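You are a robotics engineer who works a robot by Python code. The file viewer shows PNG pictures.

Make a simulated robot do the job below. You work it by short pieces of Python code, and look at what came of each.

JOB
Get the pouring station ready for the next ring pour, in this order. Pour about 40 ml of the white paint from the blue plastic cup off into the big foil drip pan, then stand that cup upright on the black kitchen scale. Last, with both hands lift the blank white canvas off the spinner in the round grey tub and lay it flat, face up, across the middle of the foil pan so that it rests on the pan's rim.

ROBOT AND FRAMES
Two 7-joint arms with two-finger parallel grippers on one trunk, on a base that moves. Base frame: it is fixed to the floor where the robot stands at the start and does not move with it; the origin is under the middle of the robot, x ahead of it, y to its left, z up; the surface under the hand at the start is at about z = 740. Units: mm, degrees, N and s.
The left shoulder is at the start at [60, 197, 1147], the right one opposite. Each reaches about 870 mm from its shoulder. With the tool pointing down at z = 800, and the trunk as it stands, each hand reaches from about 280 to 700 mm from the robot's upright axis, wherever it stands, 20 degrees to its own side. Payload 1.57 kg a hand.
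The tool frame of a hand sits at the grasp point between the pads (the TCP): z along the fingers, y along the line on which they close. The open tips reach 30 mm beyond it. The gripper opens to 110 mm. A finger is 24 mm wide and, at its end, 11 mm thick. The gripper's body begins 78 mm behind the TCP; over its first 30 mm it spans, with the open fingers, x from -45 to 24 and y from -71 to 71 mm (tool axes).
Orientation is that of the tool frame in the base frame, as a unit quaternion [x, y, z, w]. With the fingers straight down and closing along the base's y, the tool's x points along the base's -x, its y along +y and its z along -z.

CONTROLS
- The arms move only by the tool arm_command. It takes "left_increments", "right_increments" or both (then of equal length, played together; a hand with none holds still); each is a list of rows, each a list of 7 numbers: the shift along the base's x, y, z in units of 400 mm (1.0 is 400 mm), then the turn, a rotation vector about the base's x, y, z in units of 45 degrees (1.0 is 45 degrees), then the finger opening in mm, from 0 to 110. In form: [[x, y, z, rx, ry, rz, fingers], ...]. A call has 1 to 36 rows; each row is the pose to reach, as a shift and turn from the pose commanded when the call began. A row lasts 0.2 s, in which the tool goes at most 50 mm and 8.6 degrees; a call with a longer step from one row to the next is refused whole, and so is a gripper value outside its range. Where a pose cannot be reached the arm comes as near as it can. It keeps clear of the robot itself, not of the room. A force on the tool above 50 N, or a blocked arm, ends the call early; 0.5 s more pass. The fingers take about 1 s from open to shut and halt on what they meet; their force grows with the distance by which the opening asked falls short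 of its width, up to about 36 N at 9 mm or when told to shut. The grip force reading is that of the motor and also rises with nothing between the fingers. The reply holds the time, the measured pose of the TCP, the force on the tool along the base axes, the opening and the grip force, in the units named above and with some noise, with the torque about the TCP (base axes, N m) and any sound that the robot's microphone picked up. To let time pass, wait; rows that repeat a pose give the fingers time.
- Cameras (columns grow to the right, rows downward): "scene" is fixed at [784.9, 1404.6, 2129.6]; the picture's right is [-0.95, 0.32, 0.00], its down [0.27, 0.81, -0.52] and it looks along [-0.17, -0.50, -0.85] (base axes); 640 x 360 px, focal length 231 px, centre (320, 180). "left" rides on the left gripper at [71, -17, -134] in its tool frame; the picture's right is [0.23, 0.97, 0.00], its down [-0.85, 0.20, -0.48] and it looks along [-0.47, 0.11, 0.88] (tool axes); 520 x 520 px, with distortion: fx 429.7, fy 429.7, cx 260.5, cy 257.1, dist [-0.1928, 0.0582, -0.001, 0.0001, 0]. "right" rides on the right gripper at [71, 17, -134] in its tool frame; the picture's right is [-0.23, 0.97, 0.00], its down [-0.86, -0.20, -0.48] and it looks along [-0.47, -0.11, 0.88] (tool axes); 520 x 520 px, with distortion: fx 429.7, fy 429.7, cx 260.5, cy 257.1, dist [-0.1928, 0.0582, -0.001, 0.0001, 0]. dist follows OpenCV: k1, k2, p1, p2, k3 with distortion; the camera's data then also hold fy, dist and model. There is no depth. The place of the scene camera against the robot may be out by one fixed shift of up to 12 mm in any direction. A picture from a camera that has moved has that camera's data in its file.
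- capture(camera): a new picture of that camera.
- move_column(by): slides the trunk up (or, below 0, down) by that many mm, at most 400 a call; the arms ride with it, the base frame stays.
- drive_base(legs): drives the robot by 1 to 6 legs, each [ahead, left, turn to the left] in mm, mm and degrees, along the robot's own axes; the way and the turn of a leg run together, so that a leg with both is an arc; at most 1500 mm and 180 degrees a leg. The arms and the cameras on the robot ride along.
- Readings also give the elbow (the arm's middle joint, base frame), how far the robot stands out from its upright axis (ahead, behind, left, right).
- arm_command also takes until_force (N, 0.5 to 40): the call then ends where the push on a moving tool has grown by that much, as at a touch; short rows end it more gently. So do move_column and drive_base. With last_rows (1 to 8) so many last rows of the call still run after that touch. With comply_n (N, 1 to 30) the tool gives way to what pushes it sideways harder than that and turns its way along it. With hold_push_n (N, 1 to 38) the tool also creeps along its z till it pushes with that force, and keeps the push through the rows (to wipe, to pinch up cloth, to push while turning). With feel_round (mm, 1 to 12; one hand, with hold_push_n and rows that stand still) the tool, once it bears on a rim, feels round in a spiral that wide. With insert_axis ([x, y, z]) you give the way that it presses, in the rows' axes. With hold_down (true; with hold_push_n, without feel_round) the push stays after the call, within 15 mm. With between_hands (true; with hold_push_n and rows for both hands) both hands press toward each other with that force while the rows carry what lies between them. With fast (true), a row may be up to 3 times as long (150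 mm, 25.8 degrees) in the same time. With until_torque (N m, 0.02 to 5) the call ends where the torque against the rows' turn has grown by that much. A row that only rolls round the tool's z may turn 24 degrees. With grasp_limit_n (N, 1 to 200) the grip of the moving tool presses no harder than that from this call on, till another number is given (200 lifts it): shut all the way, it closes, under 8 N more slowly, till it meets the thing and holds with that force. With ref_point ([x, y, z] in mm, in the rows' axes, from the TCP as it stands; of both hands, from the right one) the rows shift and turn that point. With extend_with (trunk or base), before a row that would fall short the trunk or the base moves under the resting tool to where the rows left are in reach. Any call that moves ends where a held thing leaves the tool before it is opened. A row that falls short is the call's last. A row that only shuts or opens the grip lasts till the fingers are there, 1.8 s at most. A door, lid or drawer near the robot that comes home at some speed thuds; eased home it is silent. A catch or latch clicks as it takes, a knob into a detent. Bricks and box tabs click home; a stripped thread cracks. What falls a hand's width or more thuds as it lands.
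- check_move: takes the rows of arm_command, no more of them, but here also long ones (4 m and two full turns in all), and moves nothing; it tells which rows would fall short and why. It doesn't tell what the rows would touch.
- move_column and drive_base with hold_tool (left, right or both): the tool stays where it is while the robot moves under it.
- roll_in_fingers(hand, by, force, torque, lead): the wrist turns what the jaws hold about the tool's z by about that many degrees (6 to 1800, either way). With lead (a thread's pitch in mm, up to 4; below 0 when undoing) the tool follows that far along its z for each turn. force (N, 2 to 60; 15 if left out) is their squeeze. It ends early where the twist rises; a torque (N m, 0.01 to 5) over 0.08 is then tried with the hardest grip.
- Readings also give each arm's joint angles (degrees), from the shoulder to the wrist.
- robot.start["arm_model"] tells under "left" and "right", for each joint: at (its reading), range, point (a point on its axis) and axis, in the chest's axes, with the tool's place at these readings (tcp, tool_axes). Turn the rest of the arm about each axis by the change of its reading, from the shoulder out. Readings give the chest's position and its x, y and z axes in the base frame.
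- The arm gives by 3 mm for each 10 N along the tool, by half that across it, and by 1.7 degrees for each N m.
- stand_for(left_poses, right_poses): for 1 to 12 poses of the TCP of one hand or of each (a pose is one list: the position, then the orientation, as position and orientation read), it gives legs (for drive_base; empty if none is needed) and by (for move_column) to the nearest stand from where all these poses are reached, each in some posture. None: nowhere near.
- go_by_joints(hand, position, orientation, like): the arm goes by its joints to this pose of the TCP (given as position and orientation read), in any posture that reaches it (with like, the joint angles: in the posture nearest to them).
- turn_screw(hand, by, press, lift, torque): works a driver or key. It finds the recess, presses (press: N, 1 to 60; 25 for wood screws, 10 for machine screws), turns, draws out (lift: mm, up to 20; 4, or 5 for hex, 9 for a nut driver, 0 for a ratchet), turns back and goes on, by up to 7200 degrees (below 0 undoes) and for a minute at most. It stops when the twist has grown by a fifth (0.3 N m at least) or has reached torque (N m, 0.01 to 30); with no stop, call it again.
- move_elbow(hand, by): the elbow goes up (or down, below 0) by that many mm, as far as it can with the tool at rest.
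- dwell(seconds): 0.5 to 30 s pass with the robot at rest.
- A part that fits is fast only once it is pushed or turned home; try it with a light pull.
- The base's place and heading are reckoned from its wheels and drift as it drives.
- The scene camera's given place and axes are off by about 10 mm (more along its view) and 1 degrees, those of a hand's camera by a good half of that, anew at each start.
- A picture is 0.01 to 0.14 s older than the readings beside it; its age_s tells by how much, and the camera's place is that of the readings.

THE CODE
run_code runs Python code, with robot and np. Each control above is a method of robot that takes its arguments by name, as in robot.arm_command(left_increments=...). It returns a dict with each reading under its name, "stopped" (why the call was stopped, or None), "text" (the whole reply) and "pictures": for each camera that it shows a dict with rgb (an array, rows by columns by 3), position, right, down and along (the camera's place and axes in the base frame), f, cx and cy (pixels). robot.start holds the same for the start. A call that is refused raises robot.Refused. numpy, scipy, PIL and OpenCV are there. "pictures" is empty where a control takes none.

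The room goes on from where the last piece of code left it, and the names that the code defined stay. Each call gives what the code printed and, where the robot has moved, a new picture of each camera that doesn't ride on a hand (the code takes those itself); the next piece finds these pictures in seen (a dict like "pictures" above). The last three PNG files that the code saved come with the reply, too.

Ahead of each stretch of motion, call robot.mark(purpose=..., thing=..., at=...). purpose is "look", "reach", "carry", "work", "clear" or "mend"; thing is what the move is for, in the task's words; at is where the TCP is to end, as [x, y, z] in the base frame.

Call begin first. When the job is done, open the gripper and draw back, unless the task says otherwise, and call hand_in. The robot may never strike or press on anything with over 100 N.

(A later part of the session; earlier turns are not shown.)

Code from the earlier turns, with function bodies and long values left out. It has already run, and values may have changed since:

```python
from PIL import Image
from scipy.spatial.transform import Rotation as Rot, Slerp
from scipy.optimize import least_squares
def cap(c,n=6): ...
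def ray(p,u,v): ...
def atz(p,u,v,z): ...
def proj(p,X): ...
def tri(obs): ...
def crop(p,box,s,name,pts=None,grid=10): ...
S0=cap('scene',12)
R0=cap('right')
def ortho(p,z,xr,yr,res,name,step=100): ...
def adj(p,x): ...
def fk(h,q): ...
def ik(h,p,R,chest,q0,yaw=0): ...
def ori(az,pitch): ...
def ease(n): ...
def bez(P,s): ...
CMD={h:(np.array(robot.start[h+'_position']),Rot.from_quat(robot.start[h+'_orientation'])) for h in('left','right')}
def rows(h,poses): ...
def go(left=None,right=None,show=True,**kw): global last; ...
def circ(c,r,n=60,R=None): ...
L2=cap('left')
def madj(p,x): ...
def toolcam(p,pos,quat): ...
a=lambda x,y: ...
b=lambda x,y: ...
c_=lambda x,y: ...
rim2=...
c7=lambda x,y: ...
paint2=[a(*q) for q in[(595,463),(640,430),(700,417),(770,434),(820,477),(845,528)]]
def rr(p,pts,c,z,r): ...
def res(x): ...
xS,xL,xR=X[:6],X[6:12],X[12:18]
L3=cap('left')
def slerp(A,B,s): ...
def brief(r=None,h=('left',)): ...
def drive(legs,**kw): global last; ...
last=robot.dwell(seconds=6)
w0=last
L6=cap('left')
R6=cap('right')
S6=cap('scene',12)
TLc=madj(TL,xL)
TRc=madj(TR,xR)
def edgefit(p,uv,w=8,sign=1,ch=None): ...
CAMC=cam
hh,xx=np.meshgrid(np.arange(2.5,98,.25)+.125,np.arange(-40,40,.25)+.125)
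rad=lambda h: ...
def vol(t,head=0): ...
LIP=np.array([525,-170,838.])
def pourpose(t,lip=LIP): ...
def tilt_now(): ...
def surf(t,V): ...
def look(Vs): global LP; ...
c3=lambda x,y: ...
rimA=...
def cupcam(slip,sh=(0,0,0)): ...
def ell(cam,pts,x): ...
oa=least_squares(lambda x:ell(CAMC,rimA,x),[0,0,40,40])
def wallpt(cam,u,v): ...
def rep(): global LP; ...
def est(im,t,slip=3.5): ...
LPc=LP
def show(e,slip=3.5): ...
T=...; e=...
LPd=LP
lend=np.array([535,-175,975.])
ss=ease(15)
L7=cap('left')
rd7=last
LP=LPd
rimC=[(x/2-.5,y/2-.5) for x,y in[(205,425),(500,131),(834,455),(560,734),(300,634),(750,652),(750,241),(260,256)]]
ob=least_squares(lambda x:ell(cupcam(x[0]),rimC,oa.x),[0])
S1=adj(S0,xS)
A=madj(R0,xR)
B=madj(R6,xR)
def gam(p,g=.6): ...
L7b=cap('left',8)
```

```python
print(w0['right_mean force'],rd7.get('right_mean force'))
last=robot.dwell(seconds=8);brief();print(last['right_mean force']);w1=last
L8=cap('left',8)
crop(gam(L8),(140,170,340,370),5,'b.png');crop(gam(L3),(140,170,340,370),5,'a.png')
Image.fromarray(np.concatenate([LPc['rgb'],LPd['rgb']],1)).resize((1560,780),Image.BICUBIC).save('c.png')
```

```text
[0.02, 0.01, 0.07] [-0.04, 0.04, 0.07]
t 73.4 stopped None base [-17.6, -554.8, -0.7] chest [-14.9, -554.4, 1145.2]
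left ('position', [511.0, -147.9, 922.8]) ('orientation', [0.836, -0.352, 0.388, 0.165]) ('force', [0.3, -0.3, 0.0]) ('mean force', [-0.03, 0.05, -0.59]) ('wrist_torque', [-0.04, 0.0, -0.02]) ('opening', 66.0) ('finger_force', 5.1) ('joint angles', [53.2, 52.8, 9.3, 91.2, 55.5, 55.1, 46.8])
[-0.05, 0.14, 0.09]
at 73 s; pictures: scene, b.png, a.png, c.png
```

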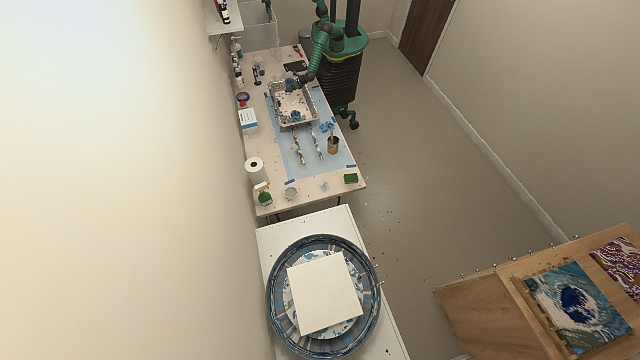

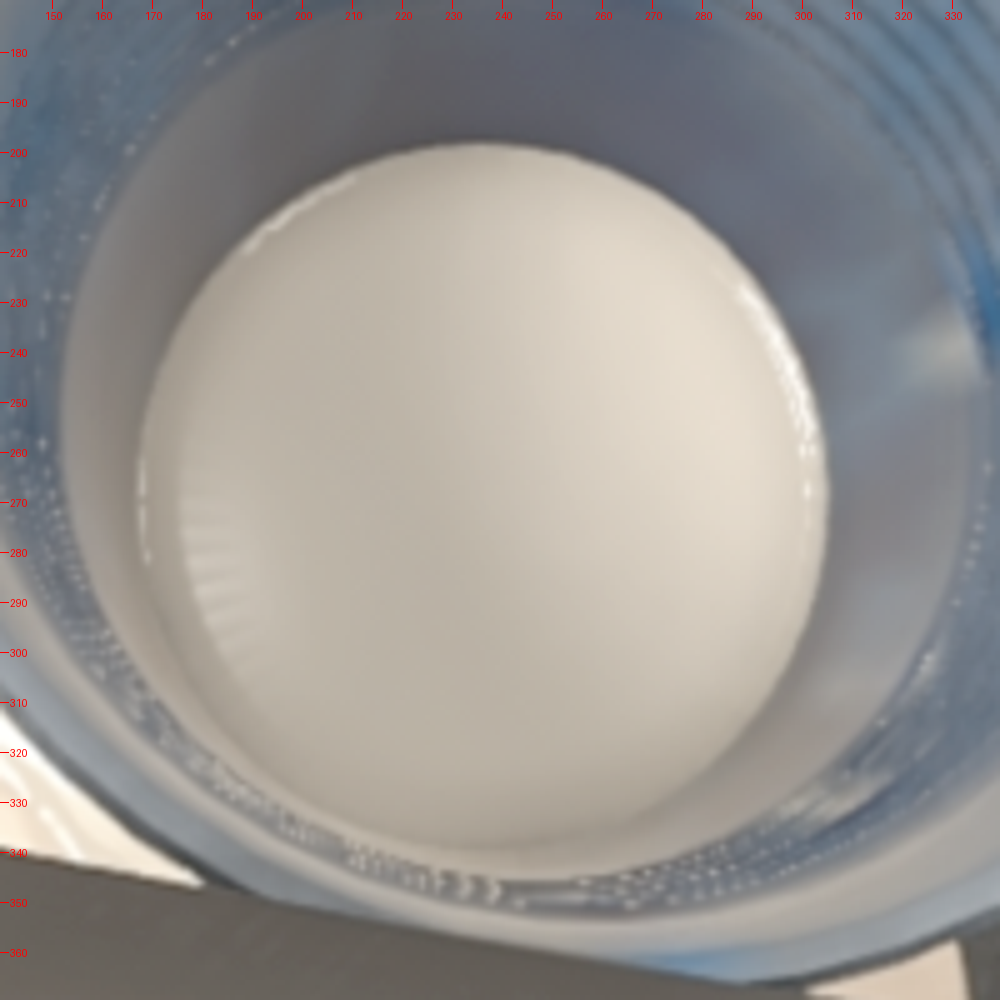

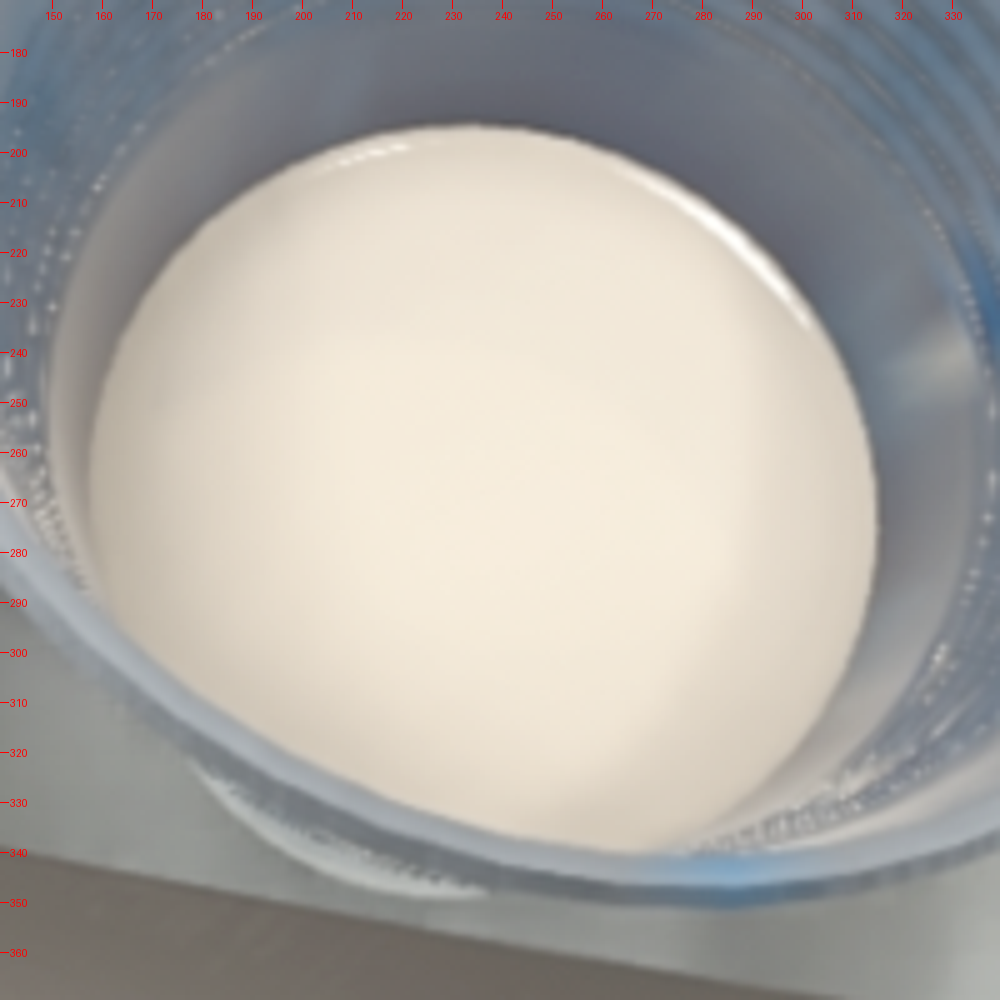

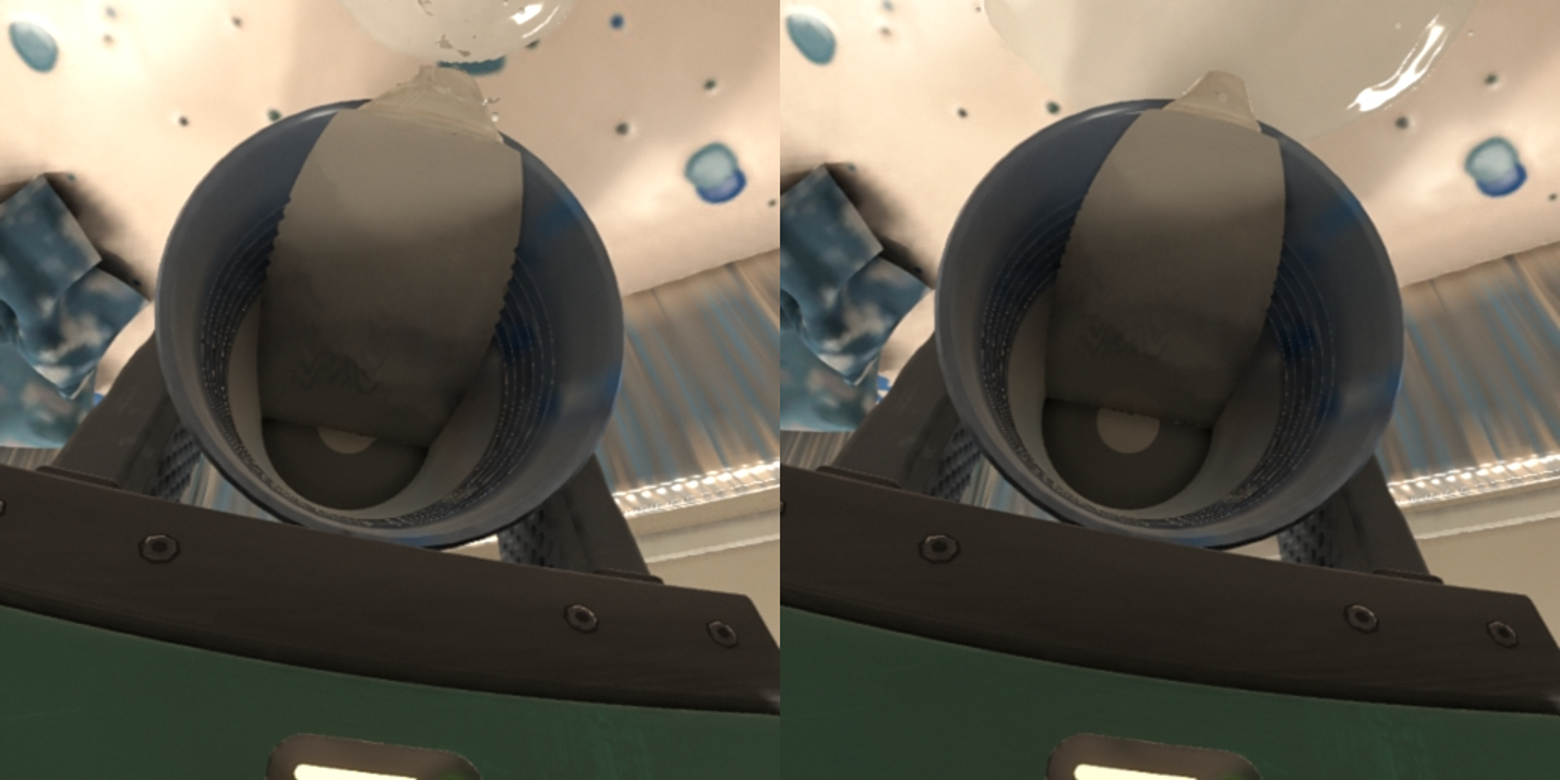

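```python
c5=lambda L:[(140+x/5-.5,170+y/5-.5) for x,y in L]
p3=c5([(91,480),(135,300),(280,175),(470,124),(660,175),(820,325),(879,530),(845,700),(780,780),(105,600)])
p6=c5([(100,490),(135,340),(280,187),(470,136),(660,190),(800,315),(872,530),(845,680),(780,775),(110,590)])
p8=c5([(138,490),(175,325),(300,195),(480,142),(660,198),(780,330),(829,490),(790,670),(680,790),(490,850),(300,790),(180,665)])
bot=c5([(174,560),(186,480),(200,675),(290,790),(460,850),(620,800),(710,695),(741,585)])
disc=c5([(356,555),(365,600),(400,642),(460,661),(520,642),(557,600),(566,552)])
rib8=c5([(60,400),(100,240),(200,100),(80,560),(180,730),(340,845),(520,882),(700,845),(860,730),(945,580),(968,440),(935,270),(820,95),(700,18)])
rib6=c5([(55,430),(100,240),(200,100),(310,25),(80,560),(965,450),(935,270),(820,105),(660,0),(945,600),(860,755),(740,840)])
rib3=c5([(49,420),(95,235),(200,92),(310,15),(72,555),(975,450),(940,260),(825,95),(680,0),(950,600),(865,752),(740,835)])
rim3=[(x/2-.5,y/2-.5) for x,y in[(209,380),(495,127),(841,435),(560,701),(235,499),(760,243),(275,212),(790,594)]]
def cupframe(cam,x):
    R=Rot.from_rotvec(np.radians([x[3],x[4],0])).inv();c=dict(cam)
    c['position']=R.apply(cam['position']-x[:3])+[0,0,59]
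    for k in('right','down','along'):c[k]=R.apply(cam[k])
    return c
def rs(cam,pts,h,r,sy):return [np.hypot(*(atz(cam,*q,h)[:2]/[1,sy]))-r for q in pts]
B2=madj(L2,xL);B3=madj(L3,xL)
def res(x):
    cx,cy,H,Rr,h0,h1,hr,hb,r0,k,sy,rd,drb=x[:13];P6=x[13:18];P8=x[18:23];d3=x[23:26]
    rc=lambda h:r0+k*h
    c2=cupframe(B2,[cx,cy,737.5+59,0,0]);c3_=cupframe(B3,np.r_[[cx,cy,737.5+59]+d3,0,0]);c6=cupframe(CAMC,P6);c8=cupframe(CAMC,P8)
    r=rs(c2,rim2,H,Rr,1)+rs(c2,paint2,h0,rc(h0),1)+rs(c3_,rim3,H,Rr,1)+rs(c3_,p3,h0,rc(h0),1)+rs(c3_,rib3,hr,rc(hr)+drb,1)
    r+=rs(c6,rimA,H,Rr,sy)+rs(c6,p6,h0,rc(h0),sy)+rs(c6,rib6,hr,rc(hr)+drb,sy)
    r+=rs(c8,rimC,H,Rr,sy)+rs(c8,p8,h1,rc(h1),sy)+rs(c8,rib8,hr,rc(hr)+drb,sy)+rs(c8,bot,hb,rc(hb),sy)+rs(c8,disc,hb,rd,sy)
    return np.r_[np.array(r)/.2,d3/1,(Rr-2-rc(H))/1,drb/.3,P6[3:]/.5]
o=least_squares(res,np.r_[701.4,435,98,40.5,36,24,50,2.5,25.7,.128,.98,10,0, -1,1,15,0,0, -1,1,15,0,-4, 0,0,0],loss='soft_l1')
sd=np.sqrt(np.diag(np.linalg.inv(o.jac.T@o.jac)))
print(dict(zip('cx,cy,H,Rr,h0,h1,hr,hb,r0,k,sy,rd,drb'.split(','),zip(o.x.round(3).tolist(),sd.round(3).tolist()))),o.x[13:],np.std(o.fun))
cx,cy,H,Rr,h0,h1,hr,hb,r0,k,sy=o.x[:11];rc=lambda h:r0+k*h
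VV=lambda h:np.pi*(h-hb)/3*(rc(h)**2+rc(h)*rc(hb)+rc(hb)**2)/1000
print(VV(h0),VV(h1));c8=cupframe(CAMC,o.x[18:23]);print(np.array(rs(c8,p8,h1,rc(h1),sy)))
def wp(cam,u,v):
    d=ray(cam,u,v)/[1,sy,1];o_=cam['position']/[1,sy,1]
    q=rc(o_[2]);kk=k*d[2];a=d[0]**2+d[1]**2-kk*kk;b=2*(o_[0]*d[0]+o_[1]*d[1]-q*kk);c=o_[0]**2+o_[1]**2-q*q
    return o_+d*(-b+np.sqrt(b*b-4*a*c))/(2*a)
print(np.array([wp(c8,*q) for q in p8]))
W=2*np.sqrt(np.clip(rc(hh)**2-xx**2,0,None))*.0625/1000*(hh>hb)
for nm,side,bl in(('a',[(470,293),(425,358),(322,740),(335,850),(848,400),(852,480),(810,710),(760,810),(828,300)],[(352,892),(655,940)]),('b',[(470,272),(420,346),(323,740),(335,840),(855,360),(859,470),(810,705),(760,810)],[(345,878),(660,938)]),('d',[(500,275),(435,375),(357,650),(352,750),(826,340),(829,460),(775,680),(725,790)],[(352,797),(683,856)])):
    Q=np.array([wp(c8,*c3(*q)) for q in side]+[atz(c8,*c3(*q),hb) for q in bl])
    w_=np.r_[np.ones(len(side)),3,3];M=np.c_[np.ones(len(Q)),Q[:,2],Q[:,1]];co=np.linalg.lstsq(M*w_[:,None],Q[:,0]*w_,rcond=None)[0]
    print(nm,np.degrees(np.arctan2(1,co[1])),Q[:,0]-M@co,'V',W[xx>co[0]+co[1]*hh].sum())
```

```text
{'cx': (698.82, 2.911), 'cy': (436.085, 1.206), 'H': (101.375, 3.815), 'Rr': (39.927, 0.857), 'h0': (39.837, 5.148), 'h1': (31.804, 5.36), 'hr': (57.911, 4.767), 'hb': (9.679, 5.933), 'r0': (25.017, 1.356), 'k': (0.126, 0.009), 'sy': (0.965, 0.003), 'rd': (9.845, 0.249), 'drb': (-0.116, 0.22)} [-1.9  1.3 12.9 -0.1  0.2 -1.   1.4 12.1 -0.6 -4.8  1.5 -0.7 -2.6] 2.148168200930367
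75.1059411131993 53.10205186998624
[-0.7  0.   0.3  0.8  0.3 -0.3 -0.3 -0.3 -0.7 -0.8 -1.2 -0.8]
[[ -4.7  28.2  28. ]
 [  8.1  27.9  32. ]
 [ 20.9  20.2  32.4]
 [ 28.5   6.3  33.2]
 [ 27.4  -9.8  32.4]
 [ 18.6 -22.1  31.1]
 [  5.9 -28.3  31.2]
 [ -9.2 -27.3  30.6]
 [-19.9 -20.4  27.4]
 [-26.2  -6.8  16.4]
 [-21.4  10.2 -10.6]
 [-16.8  22.1  22.1]]
a 62.91397787850829 [ 0.7  0.9  1.  -0.9 -0.2 -0.3 -1.3 -0.6 -0.3 -0.2  0.3] V 78.96266552751581
b 64.01811339890234 [ 0.1 -0.   0.3 -0.5  0.2  0.1 -0.3 -0.5  0.   0.1] V 78.40349868739875
d 70.15249642882007 [ 0.4 -0.   0.3  0.9  0.  -0.4 -0.4 -0.3 -0.2  0.1] V 45.02705261597624
at 73 s; pictures: none, as the robot has not moved
```

```python
RS=ori(-60,44.6);PS=np.array([364,-640,801.])
robot.mark(purpose='carry',thing='blue plastic cup',at=PS.tolist())
p0,Rq=CMD['left']
path=[(bez([p0,[450,-400,930],PS+[0,20,160],PS+[0,0,12]],s),slerp(Rq,RS,s),0) for s in ease(22)]
print(np.array([p for p,_,_ in path[8:]]))
ck=robot.check_move(left_increments=rows('left',path+[(PS-[0,0,8],RS,0)]))['text'];print(ck)
if 'every row' in ck:
    go(left=path,show=False);brief()
    L9=cap('left');rd9=last;B=madj(L9,xL)
    crop(B,(0,0,520,520),2,'c.png',proj(B,[[453,y,756] for y in range(-720,-560,10)]+[[x,-724-(450-x)*.03,756] for x in range(240,455,10)]+[[x,-557-(450-x)*.03,756] for x in range(240,455,10)]),grid=50)
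```

```text
[[ 439.9 -399.1  929.9]
 [ 426.9 -441.1  928.9]
 [ 414.2 -480.9  925.9]
 [ 402.4 -517.1  920.5]
 [ 392.  -548.8  912.5]
 [ 383.2 -575.4  901.9]
 [ 376.2 -596.6  889.1]
 [ 371.1 -612.6  874.7]
 [ 367.6 -624.   859.6]
 [ 365.6 -631.5  845. ]
 [ 364.5 -636.1  832. ]
 [ 364.1 -638.5  821.8]
 [ 364.  -639.7  815.2]
 [ 364.  -640.   813. ]]
every row is in reach
t 78.9 stopped None base [-17.6, -554.8, -0.7] chest [-15.9, -557.0, 1145.7]
left ('position', [366.5, -638.9, 813.7]) ('orientation', [0.798, -0.463, 0.335, 0.192]) ('force', [-0.6, -1.1, -0.1]) ('mean force', None) ('wrist_torque', [-0.02, 0.01, 0.02]) ('opening', 66.0) ('finger_force', 5.3) ('joint angles', [-6.7, 57.7, 20.2, 133.1, 159.2, 44.5, -27.6])
["left joints allow a turn about the tool's z of: [60.0, -210.0]"]
at 79 s; pictures: scene, c.png
```

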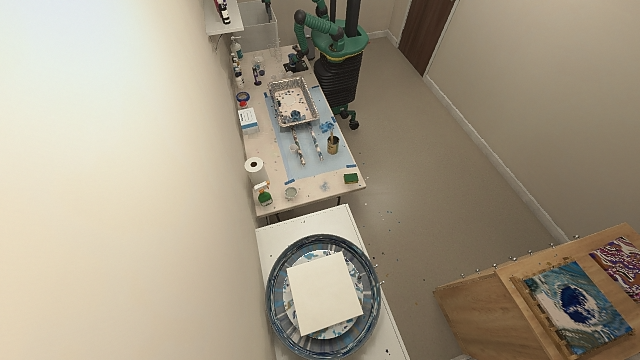

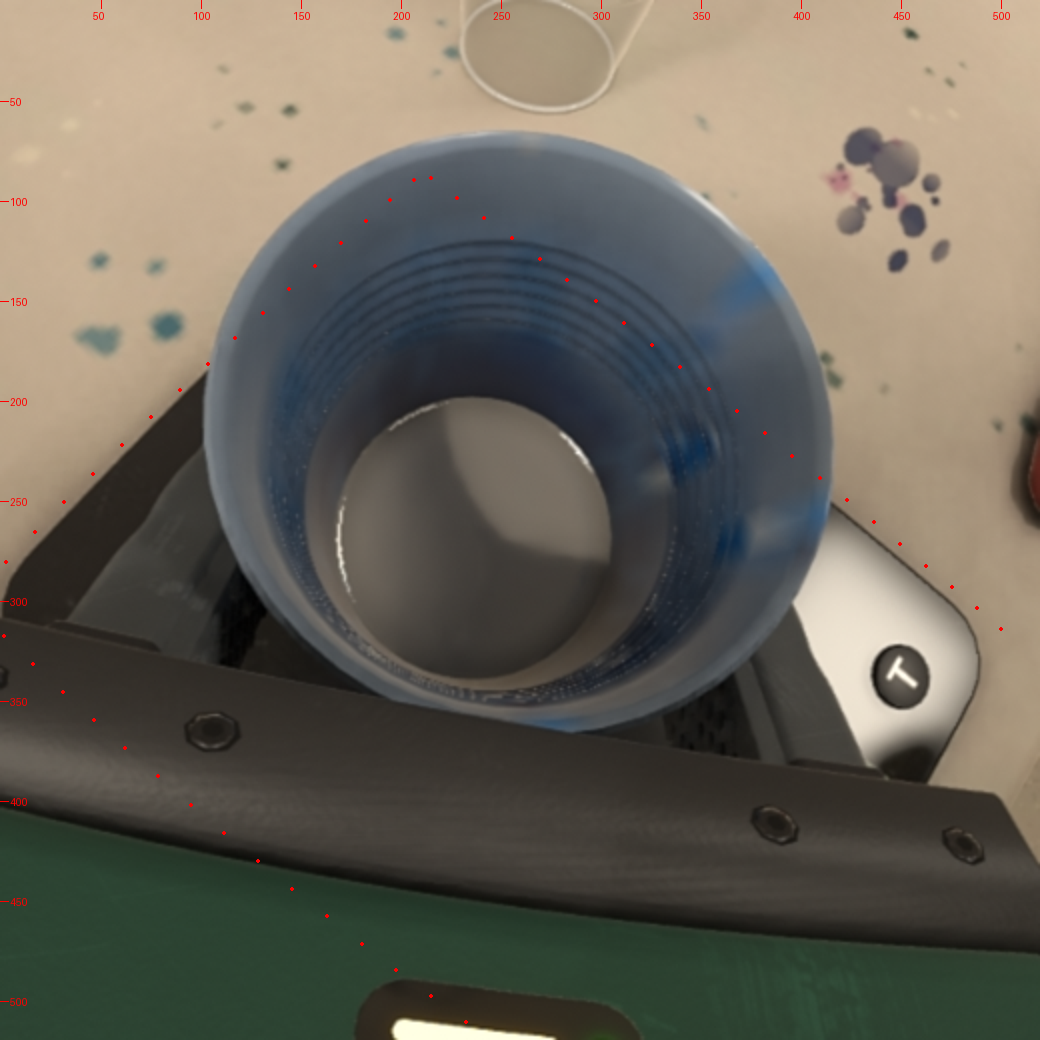

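```python
go(left=[(PS+[0,0,d],RS,0) for d in(9,6,4,2.5,1,0,-1,-2,-3,-4,-5)],until_force=1.5,show=False);brief()
L10=cap('left');crop(L10,(0,0,520,520),2,'c.png',grid=50)
```

```text
t 81.9 stopped stopped in row 11 (left hand): the force on the tool changed by as much as was asked; the commanded pose now lies on the row's line, as far along as the tool got base [-17.6, -554.8, -0.7] chest [-15.9, -557.1, 1145.7]
left ('position', [368.1, -640.0, 796.9]) ('orientation', [0.798, -0.463, 0.335, 0.192]) ('force', [0.6, 0.3, -1.3]) ('mean force', None) ('wrist_torque', [0.0, -0.01, -0.02]) ('opening', 66.0) ('finger_force', 5.5) ('joint angles', [-7.2, 60.9, 19.2, 131.2, 158.6, 45.7, -28.1])
["left joints allow a turn about the tool's z of: [60.0, -210.0]", "stopped in row 11 (left hand): the force on the tool changed by as much as was asked; the commanded pose now lies on the row's line, as far along as the tool got"]
at 82 s; pictures: scene, c.png
```

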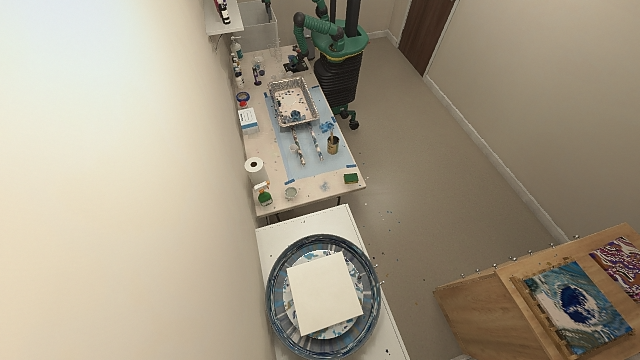

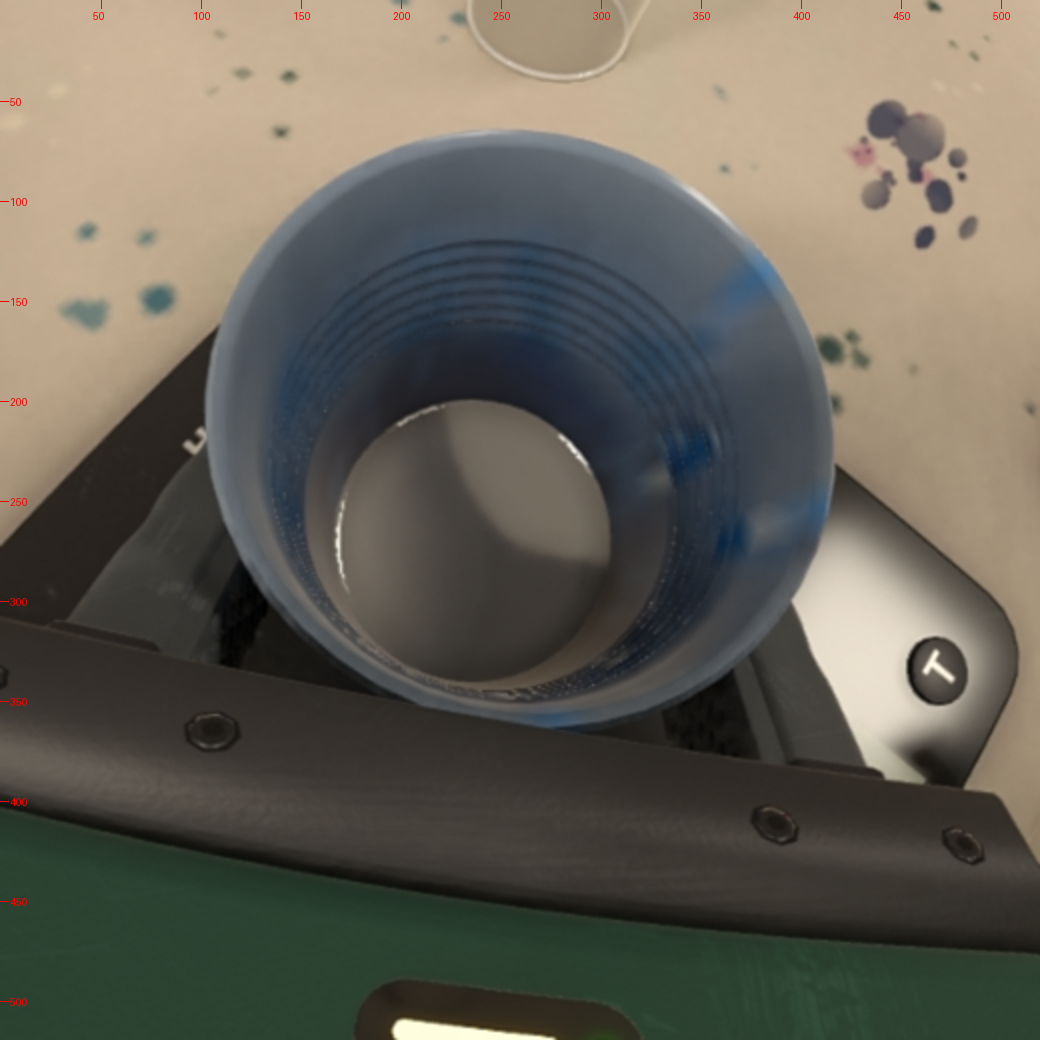

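```python
p0,Rq=CMD['left'];E=p0+[-25,85,125]
robot.mark(purpose='clear',thing='blue plastic cup',at=E.tolist())
p1=p0-[0,0,.5]
path=[(p1,Rq,72),(p1,Rq,88),(p1,Rq,104)]+[(bez([p1,p1-Rq.apply([0,0,70]),E],s),slerp(Rq,ori(-68,54),s**3),104) for s in ease(9)]
ck=robot.check_move(left_increments=rows('left',path))['text'];print(ck)
if 'every row' in ck:
    go(left=path,show=False);brief()
    L11=cap('left');crop(L11,(0,0,520,520),2,'c.png',grid=50)
def camat(T,p,R):
    c=dict(T);c['position']=R.apply(T['position'])+p
    for k_ in('right','down','along'):c[k_]=R.apply(T[k_])
    return c
for y,z,pt in((165,1060,85),(165,1030,85),(180,1050,80),(180,1080,85)):
    print(y,z,pt,proj(camat(TLc,[0,y,z],ori(-90,pt)),[[152,152,855],[-152,152,855],[0,152,855],[0,280,880]]).round().tolist(),proj(camat(TRc,[0,-y,z],ori(90,pt)),[[152,-152,855],[-152,-152,855]]).round().tolist())
```

```text
every row is in reach
t 85.3 stopped None base [-17.6, -554.8, -0.7] chest [-16.3, -556.6, 1145.7]
left ('position', [343.3, -553.7, 922.4]) ('orientation', [0.789, -0.533, 0.254, 0.173]) ('force', [0.7, 0.3, -1.0]) ('mean force', None) ('wrist_torque', [0.01, 0.0, 0.0]) ('opening', 103.4) ('finger_force', 0.0) ('joint angles', [22.8, 29.1, 38.4, 145.1, 123.4, 15.1, -0.9])
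["left joints allow a turn about the tool's z of: [190.0, -210.0]"]
165 1060 85 [[66.0, 99.0], [425.0, 183.0], [252.0, 138.0], [218.0, 292.0]] [[442.0, 99.0], [85.0, 182.0]]
165 1030 85 [[50.0, 102.0], [439.0, 192.0], [252.0, 144.0], [215.0, 310.0]] [[457.0, 102.0], [70.0, 191.0]]
180 1050 80 [[62.0, 103.0], [428.0, 187.0], [251.0, 142.0], [216.0, 303.0]] [[446.0, 102.0], [82.0, 187.0]]
180 1080 85 [[77.0, 80.0], [422.0, 161.0], [256.0, 117.0], [223.0, 266.0]] [[431.0, 80.0], [87.0, 161.0]]
at 85 s; pictures: scene, c.png
```

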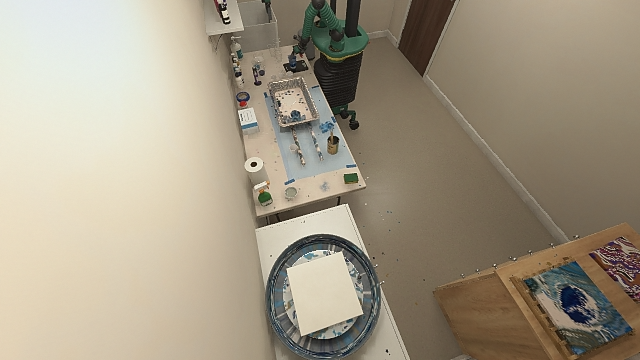

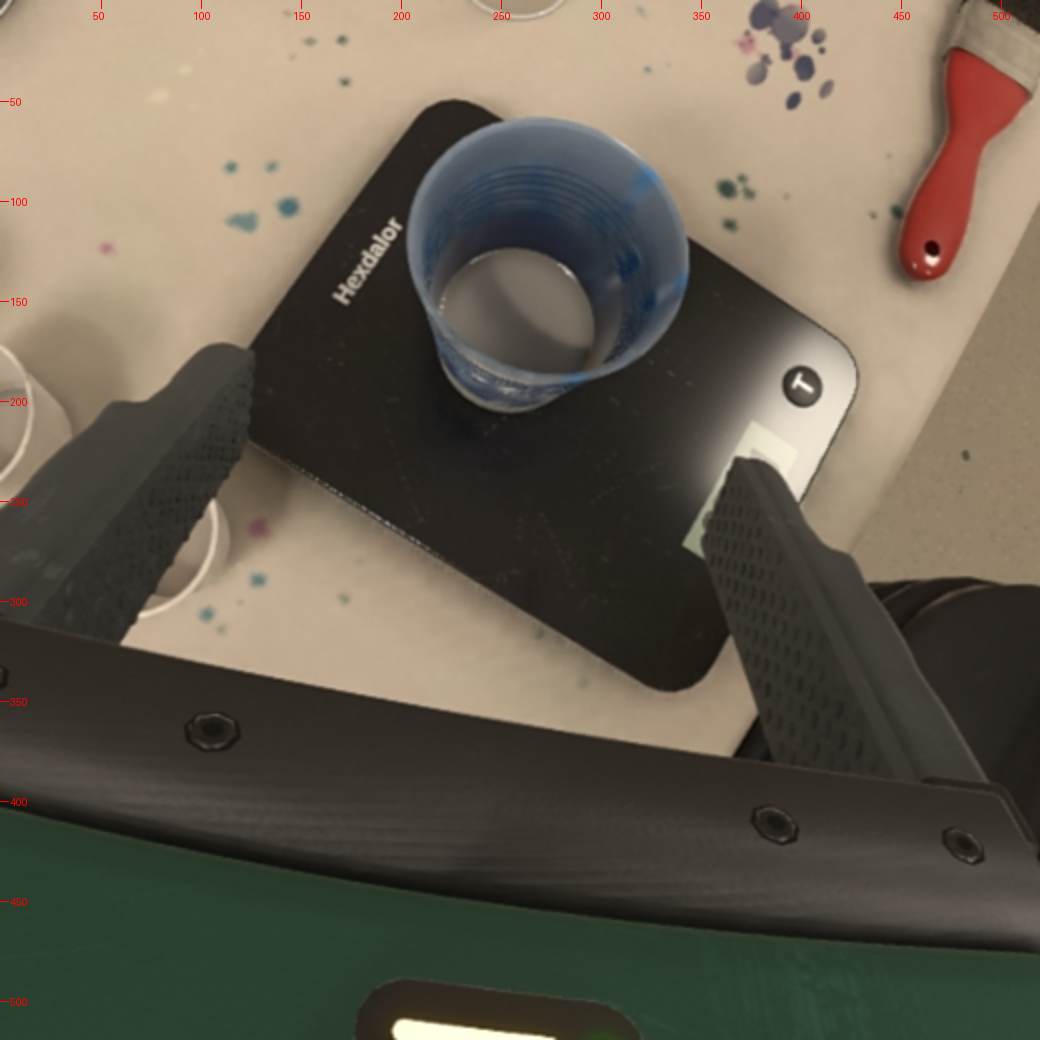

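```python
bx,by,bh=last['robot x, y, heading'];Yb=Rot.from_euler('z',bh,degrees=True)
EL=Yb.apply([535,172,1050])+[bx,by,0];ER=Yb.apply([535,-172,1050])+[bx,by,0]
RL=ori(-90+bh,85);RR=ori(90+bh,85)
pl,Rl=CMD['left'];pr,Rr_=CMD['right']
ss=ease(18)
pathL=[(pl+(EL-pl)*s,ori(-68+(-22+bh)*min(1,s*1.6),54+31*s**2),100) for s in ss]
pathR=[(pr+(ER-pr)*s,slerp(Rr_,RR,s),110-10*s) for s in ss]
disp=atz(madj(L11,xL),372,248,753);print(disp)
for i,(p,R,g) in enumerate(pathL):print(i,proj(camat(TLc,p,R),disp))
print(robot.check_move(left_increments=rows('left',pathL),right_increments=rows('right',pathR))['text'])
for z in (830,850,870):
    C=np.array([atz(S1,*q,z) for q in [(286,268.3),(341.5,250.7),(363,313),(300.7,336)]])
    print(z,C[:,:2].round().tolist(),np.linalg.norm(C-np.roll(C,1,0),axis=1),C.mean(0))
print('chest of drawers',atz(S1,434,289,0),atz(S1,447,360,0))
crop(S0,(380,200,640,360),5,'a.png')
```

```text
[ 255.3 -643.4  753. ]
0 [[375.4 249.4]]
1 [[379.5 246.4]]
2 [[386. 241.]]
3 [[394.2 232.9]]
4 [[403.5 221.3]]
5 [[413.3 205.9]]
6 [[423.3 186.3]]
7 [[433.2 162.5]]
8 [[443.  134.7]]
9 [[453.  103.3]]
10 [[467.1  75.9]]
11 [[485.1  53. ]]
12 [[503.7  29.8]]
13 [[522.1   7.4]]
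14 [[539.5 -13.2]]
15 [[554.4 -30.3]]
16 [[564.8 -41.9]]
17 [[568.5 -46.1]]
every row is in reach
830 [[882.0, 1145.0], [569.0, 1152.0], [578.0, 1464.0], [891.0, 1457.0]] [312.2 313.  311.4 313.2] [ 730.1 1304.4  830. ]
850 [[881.0, 1149.0], [573.0, 1156.0], [581.0, 1463.0], [889.0, 1456.0]] [307.4 308.2 306.6 308.4] [ 730.9 1305.9  850. ]
870 [[879.0, 1153.0], [576.0, 1160.0], [584.0, 1462.0], [888.0, 1455.0]] [302.5 303.4 301.8 303.6] [ 731.8 1307.5  870. ]
chest of drawers [-188.2 1528.9    0. ] [ -16.6 1970.     0. ]
at 85 s; pictures: scene, a.png
```

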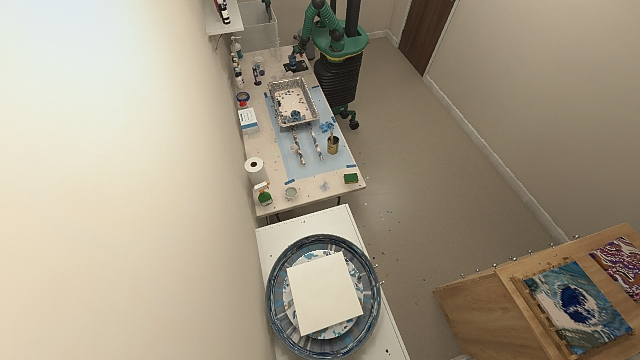

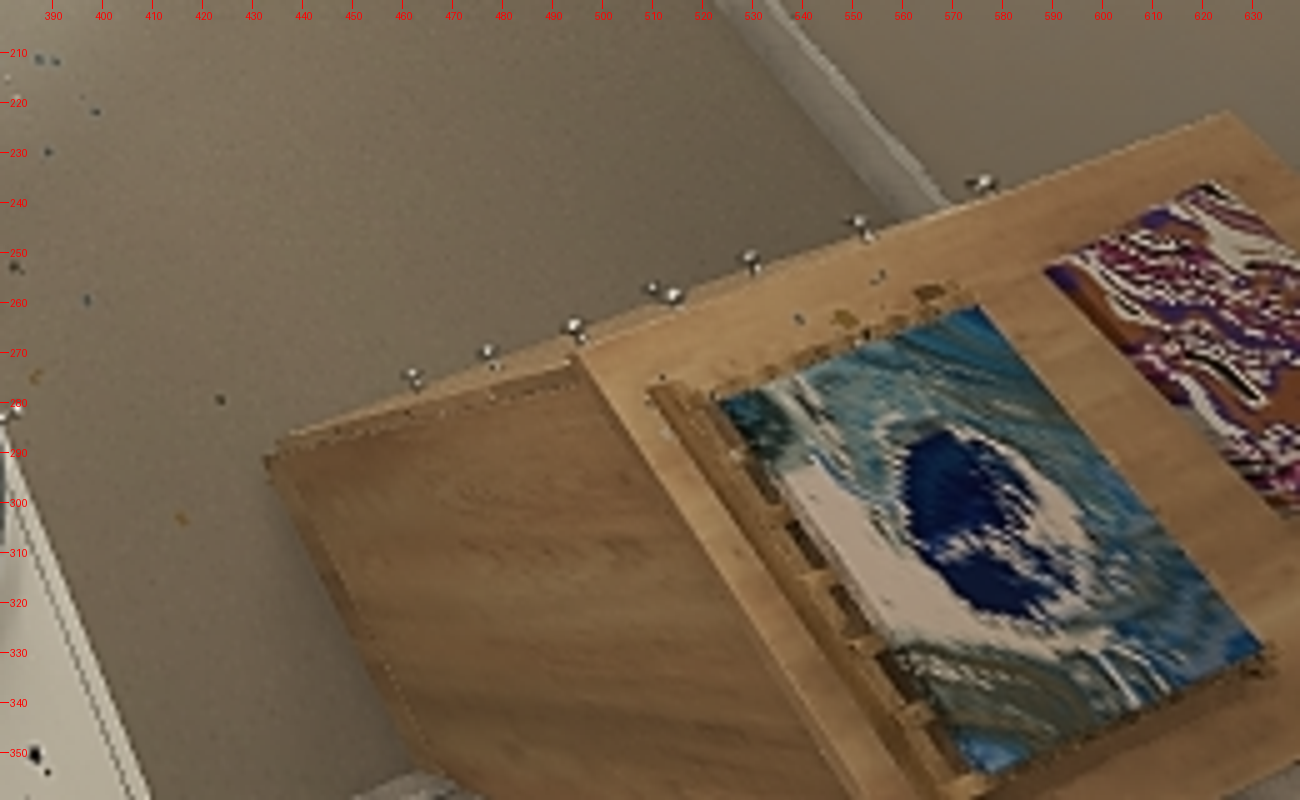

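```python
def inbase(p,b):
    Y=Rot.from_euler('z',-b[2],degrees=True);c=dict(p);c['position']=Y.apply(p['position']-[b[0],b[1],0])
    for k_ in('right','down','along'):c[k_]=Y.apply(p[k_])
    return c
Sa=inbase(S1,[2.2,2.8,-.2]);Sb=inbase(adj(S6,xS),[-17.6,-554.8,-.7])
print('caster',atz(Sa,372.3,160.5,45),atz(Sb,353.5,124.5,45))
print('deck',[ (atz(Sa,397.5,76,z),atz(Sb,368.3,39,z)) for z in (950,1000,1040)])
print('deck side',[ (atz(Sa,362,106,z),atz(Sb,337,60.5,z)) for z in (950,1000,1040)])
B=inbase(madj(L11,xL),[-17.6,-554.8,-.7]);print('bellows',[[atz(B,*q,z) for q in((440,292),(490,290))] for z in(300,500,700)])
print('chest top corner',[atz(S1,495.5,270.5,z) for z in(700,800,850,900)])
print('knobs',[atz(S1,*q,z) for z in(500,600,700) for q in((376,265),(383,281))])
crop(S0,(320,40,420,180),8,'a.png')
ortho(Sa,1000,(-400,400),(-400,400),1,'b.png')
```

```text
caster [-237.5  192.8   45. ] [-229.8  189.7   45. ]
deck [(array([-339.1,   27.6,  950. ]), array([-320.4,   18.9,  950. ])), (array([-291.7,   86.1, 1000. ]), array([-273.8,  101.7, 1000. ])), (array([-253.8,  133. , 1040. ]), array([-236.5,  168. , 1040. ]))]
deck side [(array([ 70. , 255.3, 950. ]), array([ 66.4, 241.5, 950. ])), (array([ 100.1,  304.2, 1000. ]), array([  96.6,  314.9, 1000. ])), (array([ 124.1,  343.3, 1040. ]), array([ 120.7,  373.7, 1040. ]))]
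bellows [[array([ -22.3, -251.1,  300. ]), array([-122.8, -320.9,  300. ])], [array([  77.2, -179.5,  500. ]), array([   2.6, -231.4,  500. ])], [array([ 176.8, -107.9,  700. ]), array([ 128.1, -141.8,  700. ])]]
chest top corner [array([-263.3, 1517.5,  700. ]), array([-190. , 1509.7,  800. ]), array([-153.3, 1505.8,  850. ]), array([-116.6, 1502. ,  900. ])]
knobs [array([ 329. , 1249.2,  500. ]), array([ 328.9, 1353.8,  500. ]), array([ 357. , 1258.9,  600. ]), array([ 356.8, 1357.1,  600. ]), array([ 384.9, 1268.6,  700. ]), array([ 384.8, 1360.3,  700. ])]
at 85 s; pictures: a.png, b.png
```

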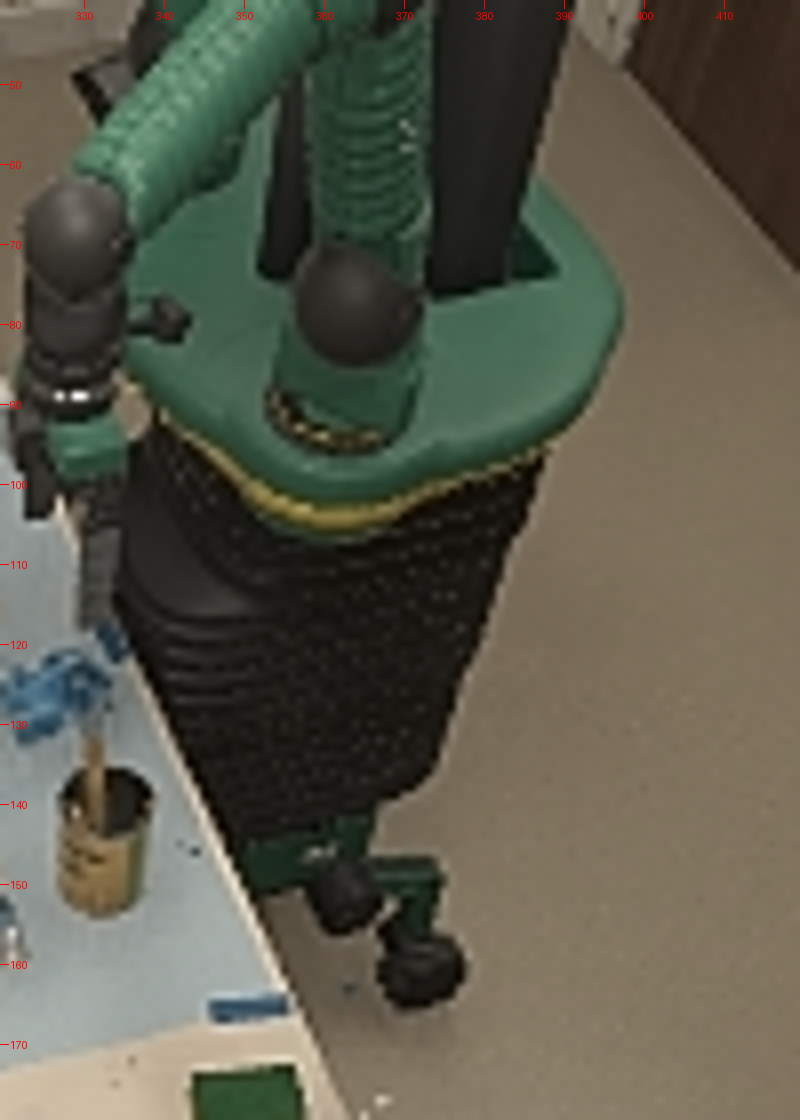

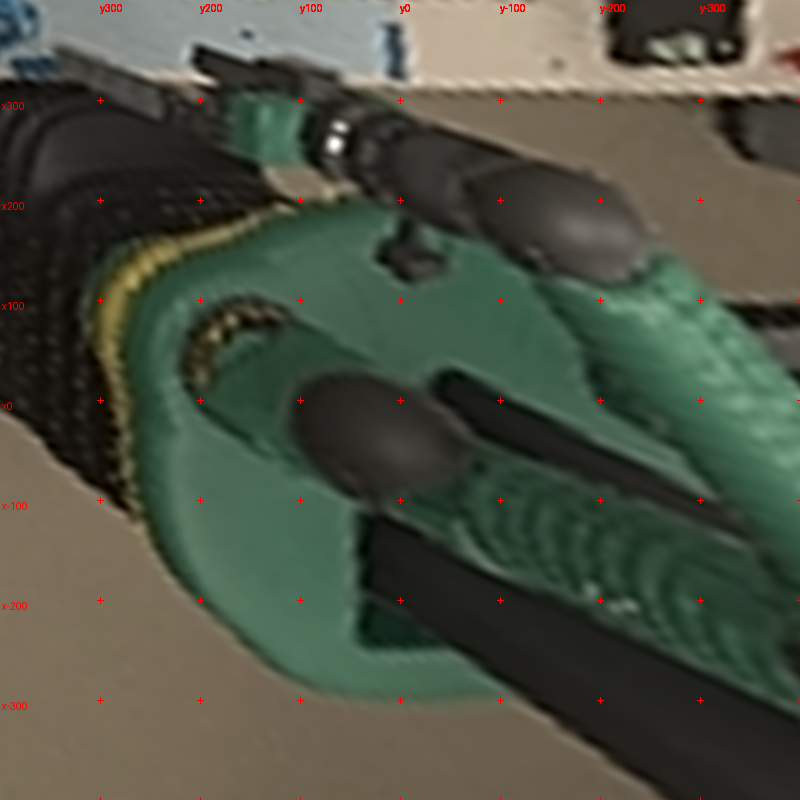

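```python
EL=Yb.apply([600,95+172,1050])+[bx,by,0];ER=Yb.apply([600,95-172,1050])+[bx,by,0]
ss=ease(19)
pathL=[(pl+(EL-pl)*s,ori(-68+(-22+bh)*min(1,s*1.6),54+31*s**2),100) for s in ss]
pathR=[(pr+(ER-pr)*s**1.2,slerp(Rr_,RR,s),110-10*s) for s in ss]
ck=robot.check_move(left_increments=rows('left',pathL),right_increments=rows('right',pathR))['text'];print(ck)
if 'every row' in ck:
    robot.mark(purpose='reach',thing='blank white canvas',at=[736,1478,870])
    go(left=pathL[:8],right=pathR[:8],show=False)
    L12=cap('left',4)
    if not last['stopped']:go(left=pathL[8:],right=pathR[8:],show=False)
    brief(h=('left','right'));rd13=last
    L13=cap('left');R13=cap('right')
    u,v=proj(madj(L12,xL),disp)[0].astype(int);crop(L12,(u-50,v-50,u+50,v+50),7,'a.png',grid=0)
    crop(L13,(0,0,520,520),2,'b.png',grid=50);crop(R13,(0,0,520,520),2,'c.png',grid=50)
```

```text
every row is in reach
t 91.4 stopped None base [-17.6, -554.8, -0.7] chest [-15.0, -553.3, 1145.0]
left ('position', [585.0, -294.8, 1051.8]) ('orientation', [-0.704, 0.709, -0.028, -0.032]) ('force', [-0.3, 0.2, -0.1]) ('mean force', None) ('wrist_torque', [-0.01, 0.01, -0.02]) ('opening', 100.5) ('finger_force', 0.1) ('joint angles', [42.0, 65.0, 78.7, 63.7, 121.8, -90.0, -70.1])
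right ('position', [580.3, -637.6, 1051.5]) ('orientation', [0.711, 0.702, 0.03, -0.03]) ('force', [0.1, -0.1, 0.3]) ('mean force', None) ('wrist_torque', [0.01, -0.01, -0.02]) ('opening', 100.1) ('finger_force', 0.0) ('joint angles', [-16.3, 43.5, -10.5, 63.0, 12.6, 73.5, 95.1])
["left joints allow a turn about the tool's z of: [100.0, -260.0]", "right joints allow a turn about the tool's z of: [80.0, -290.0]"]
at 91 s; pictures: scene, a.png, b.png, c.png
```

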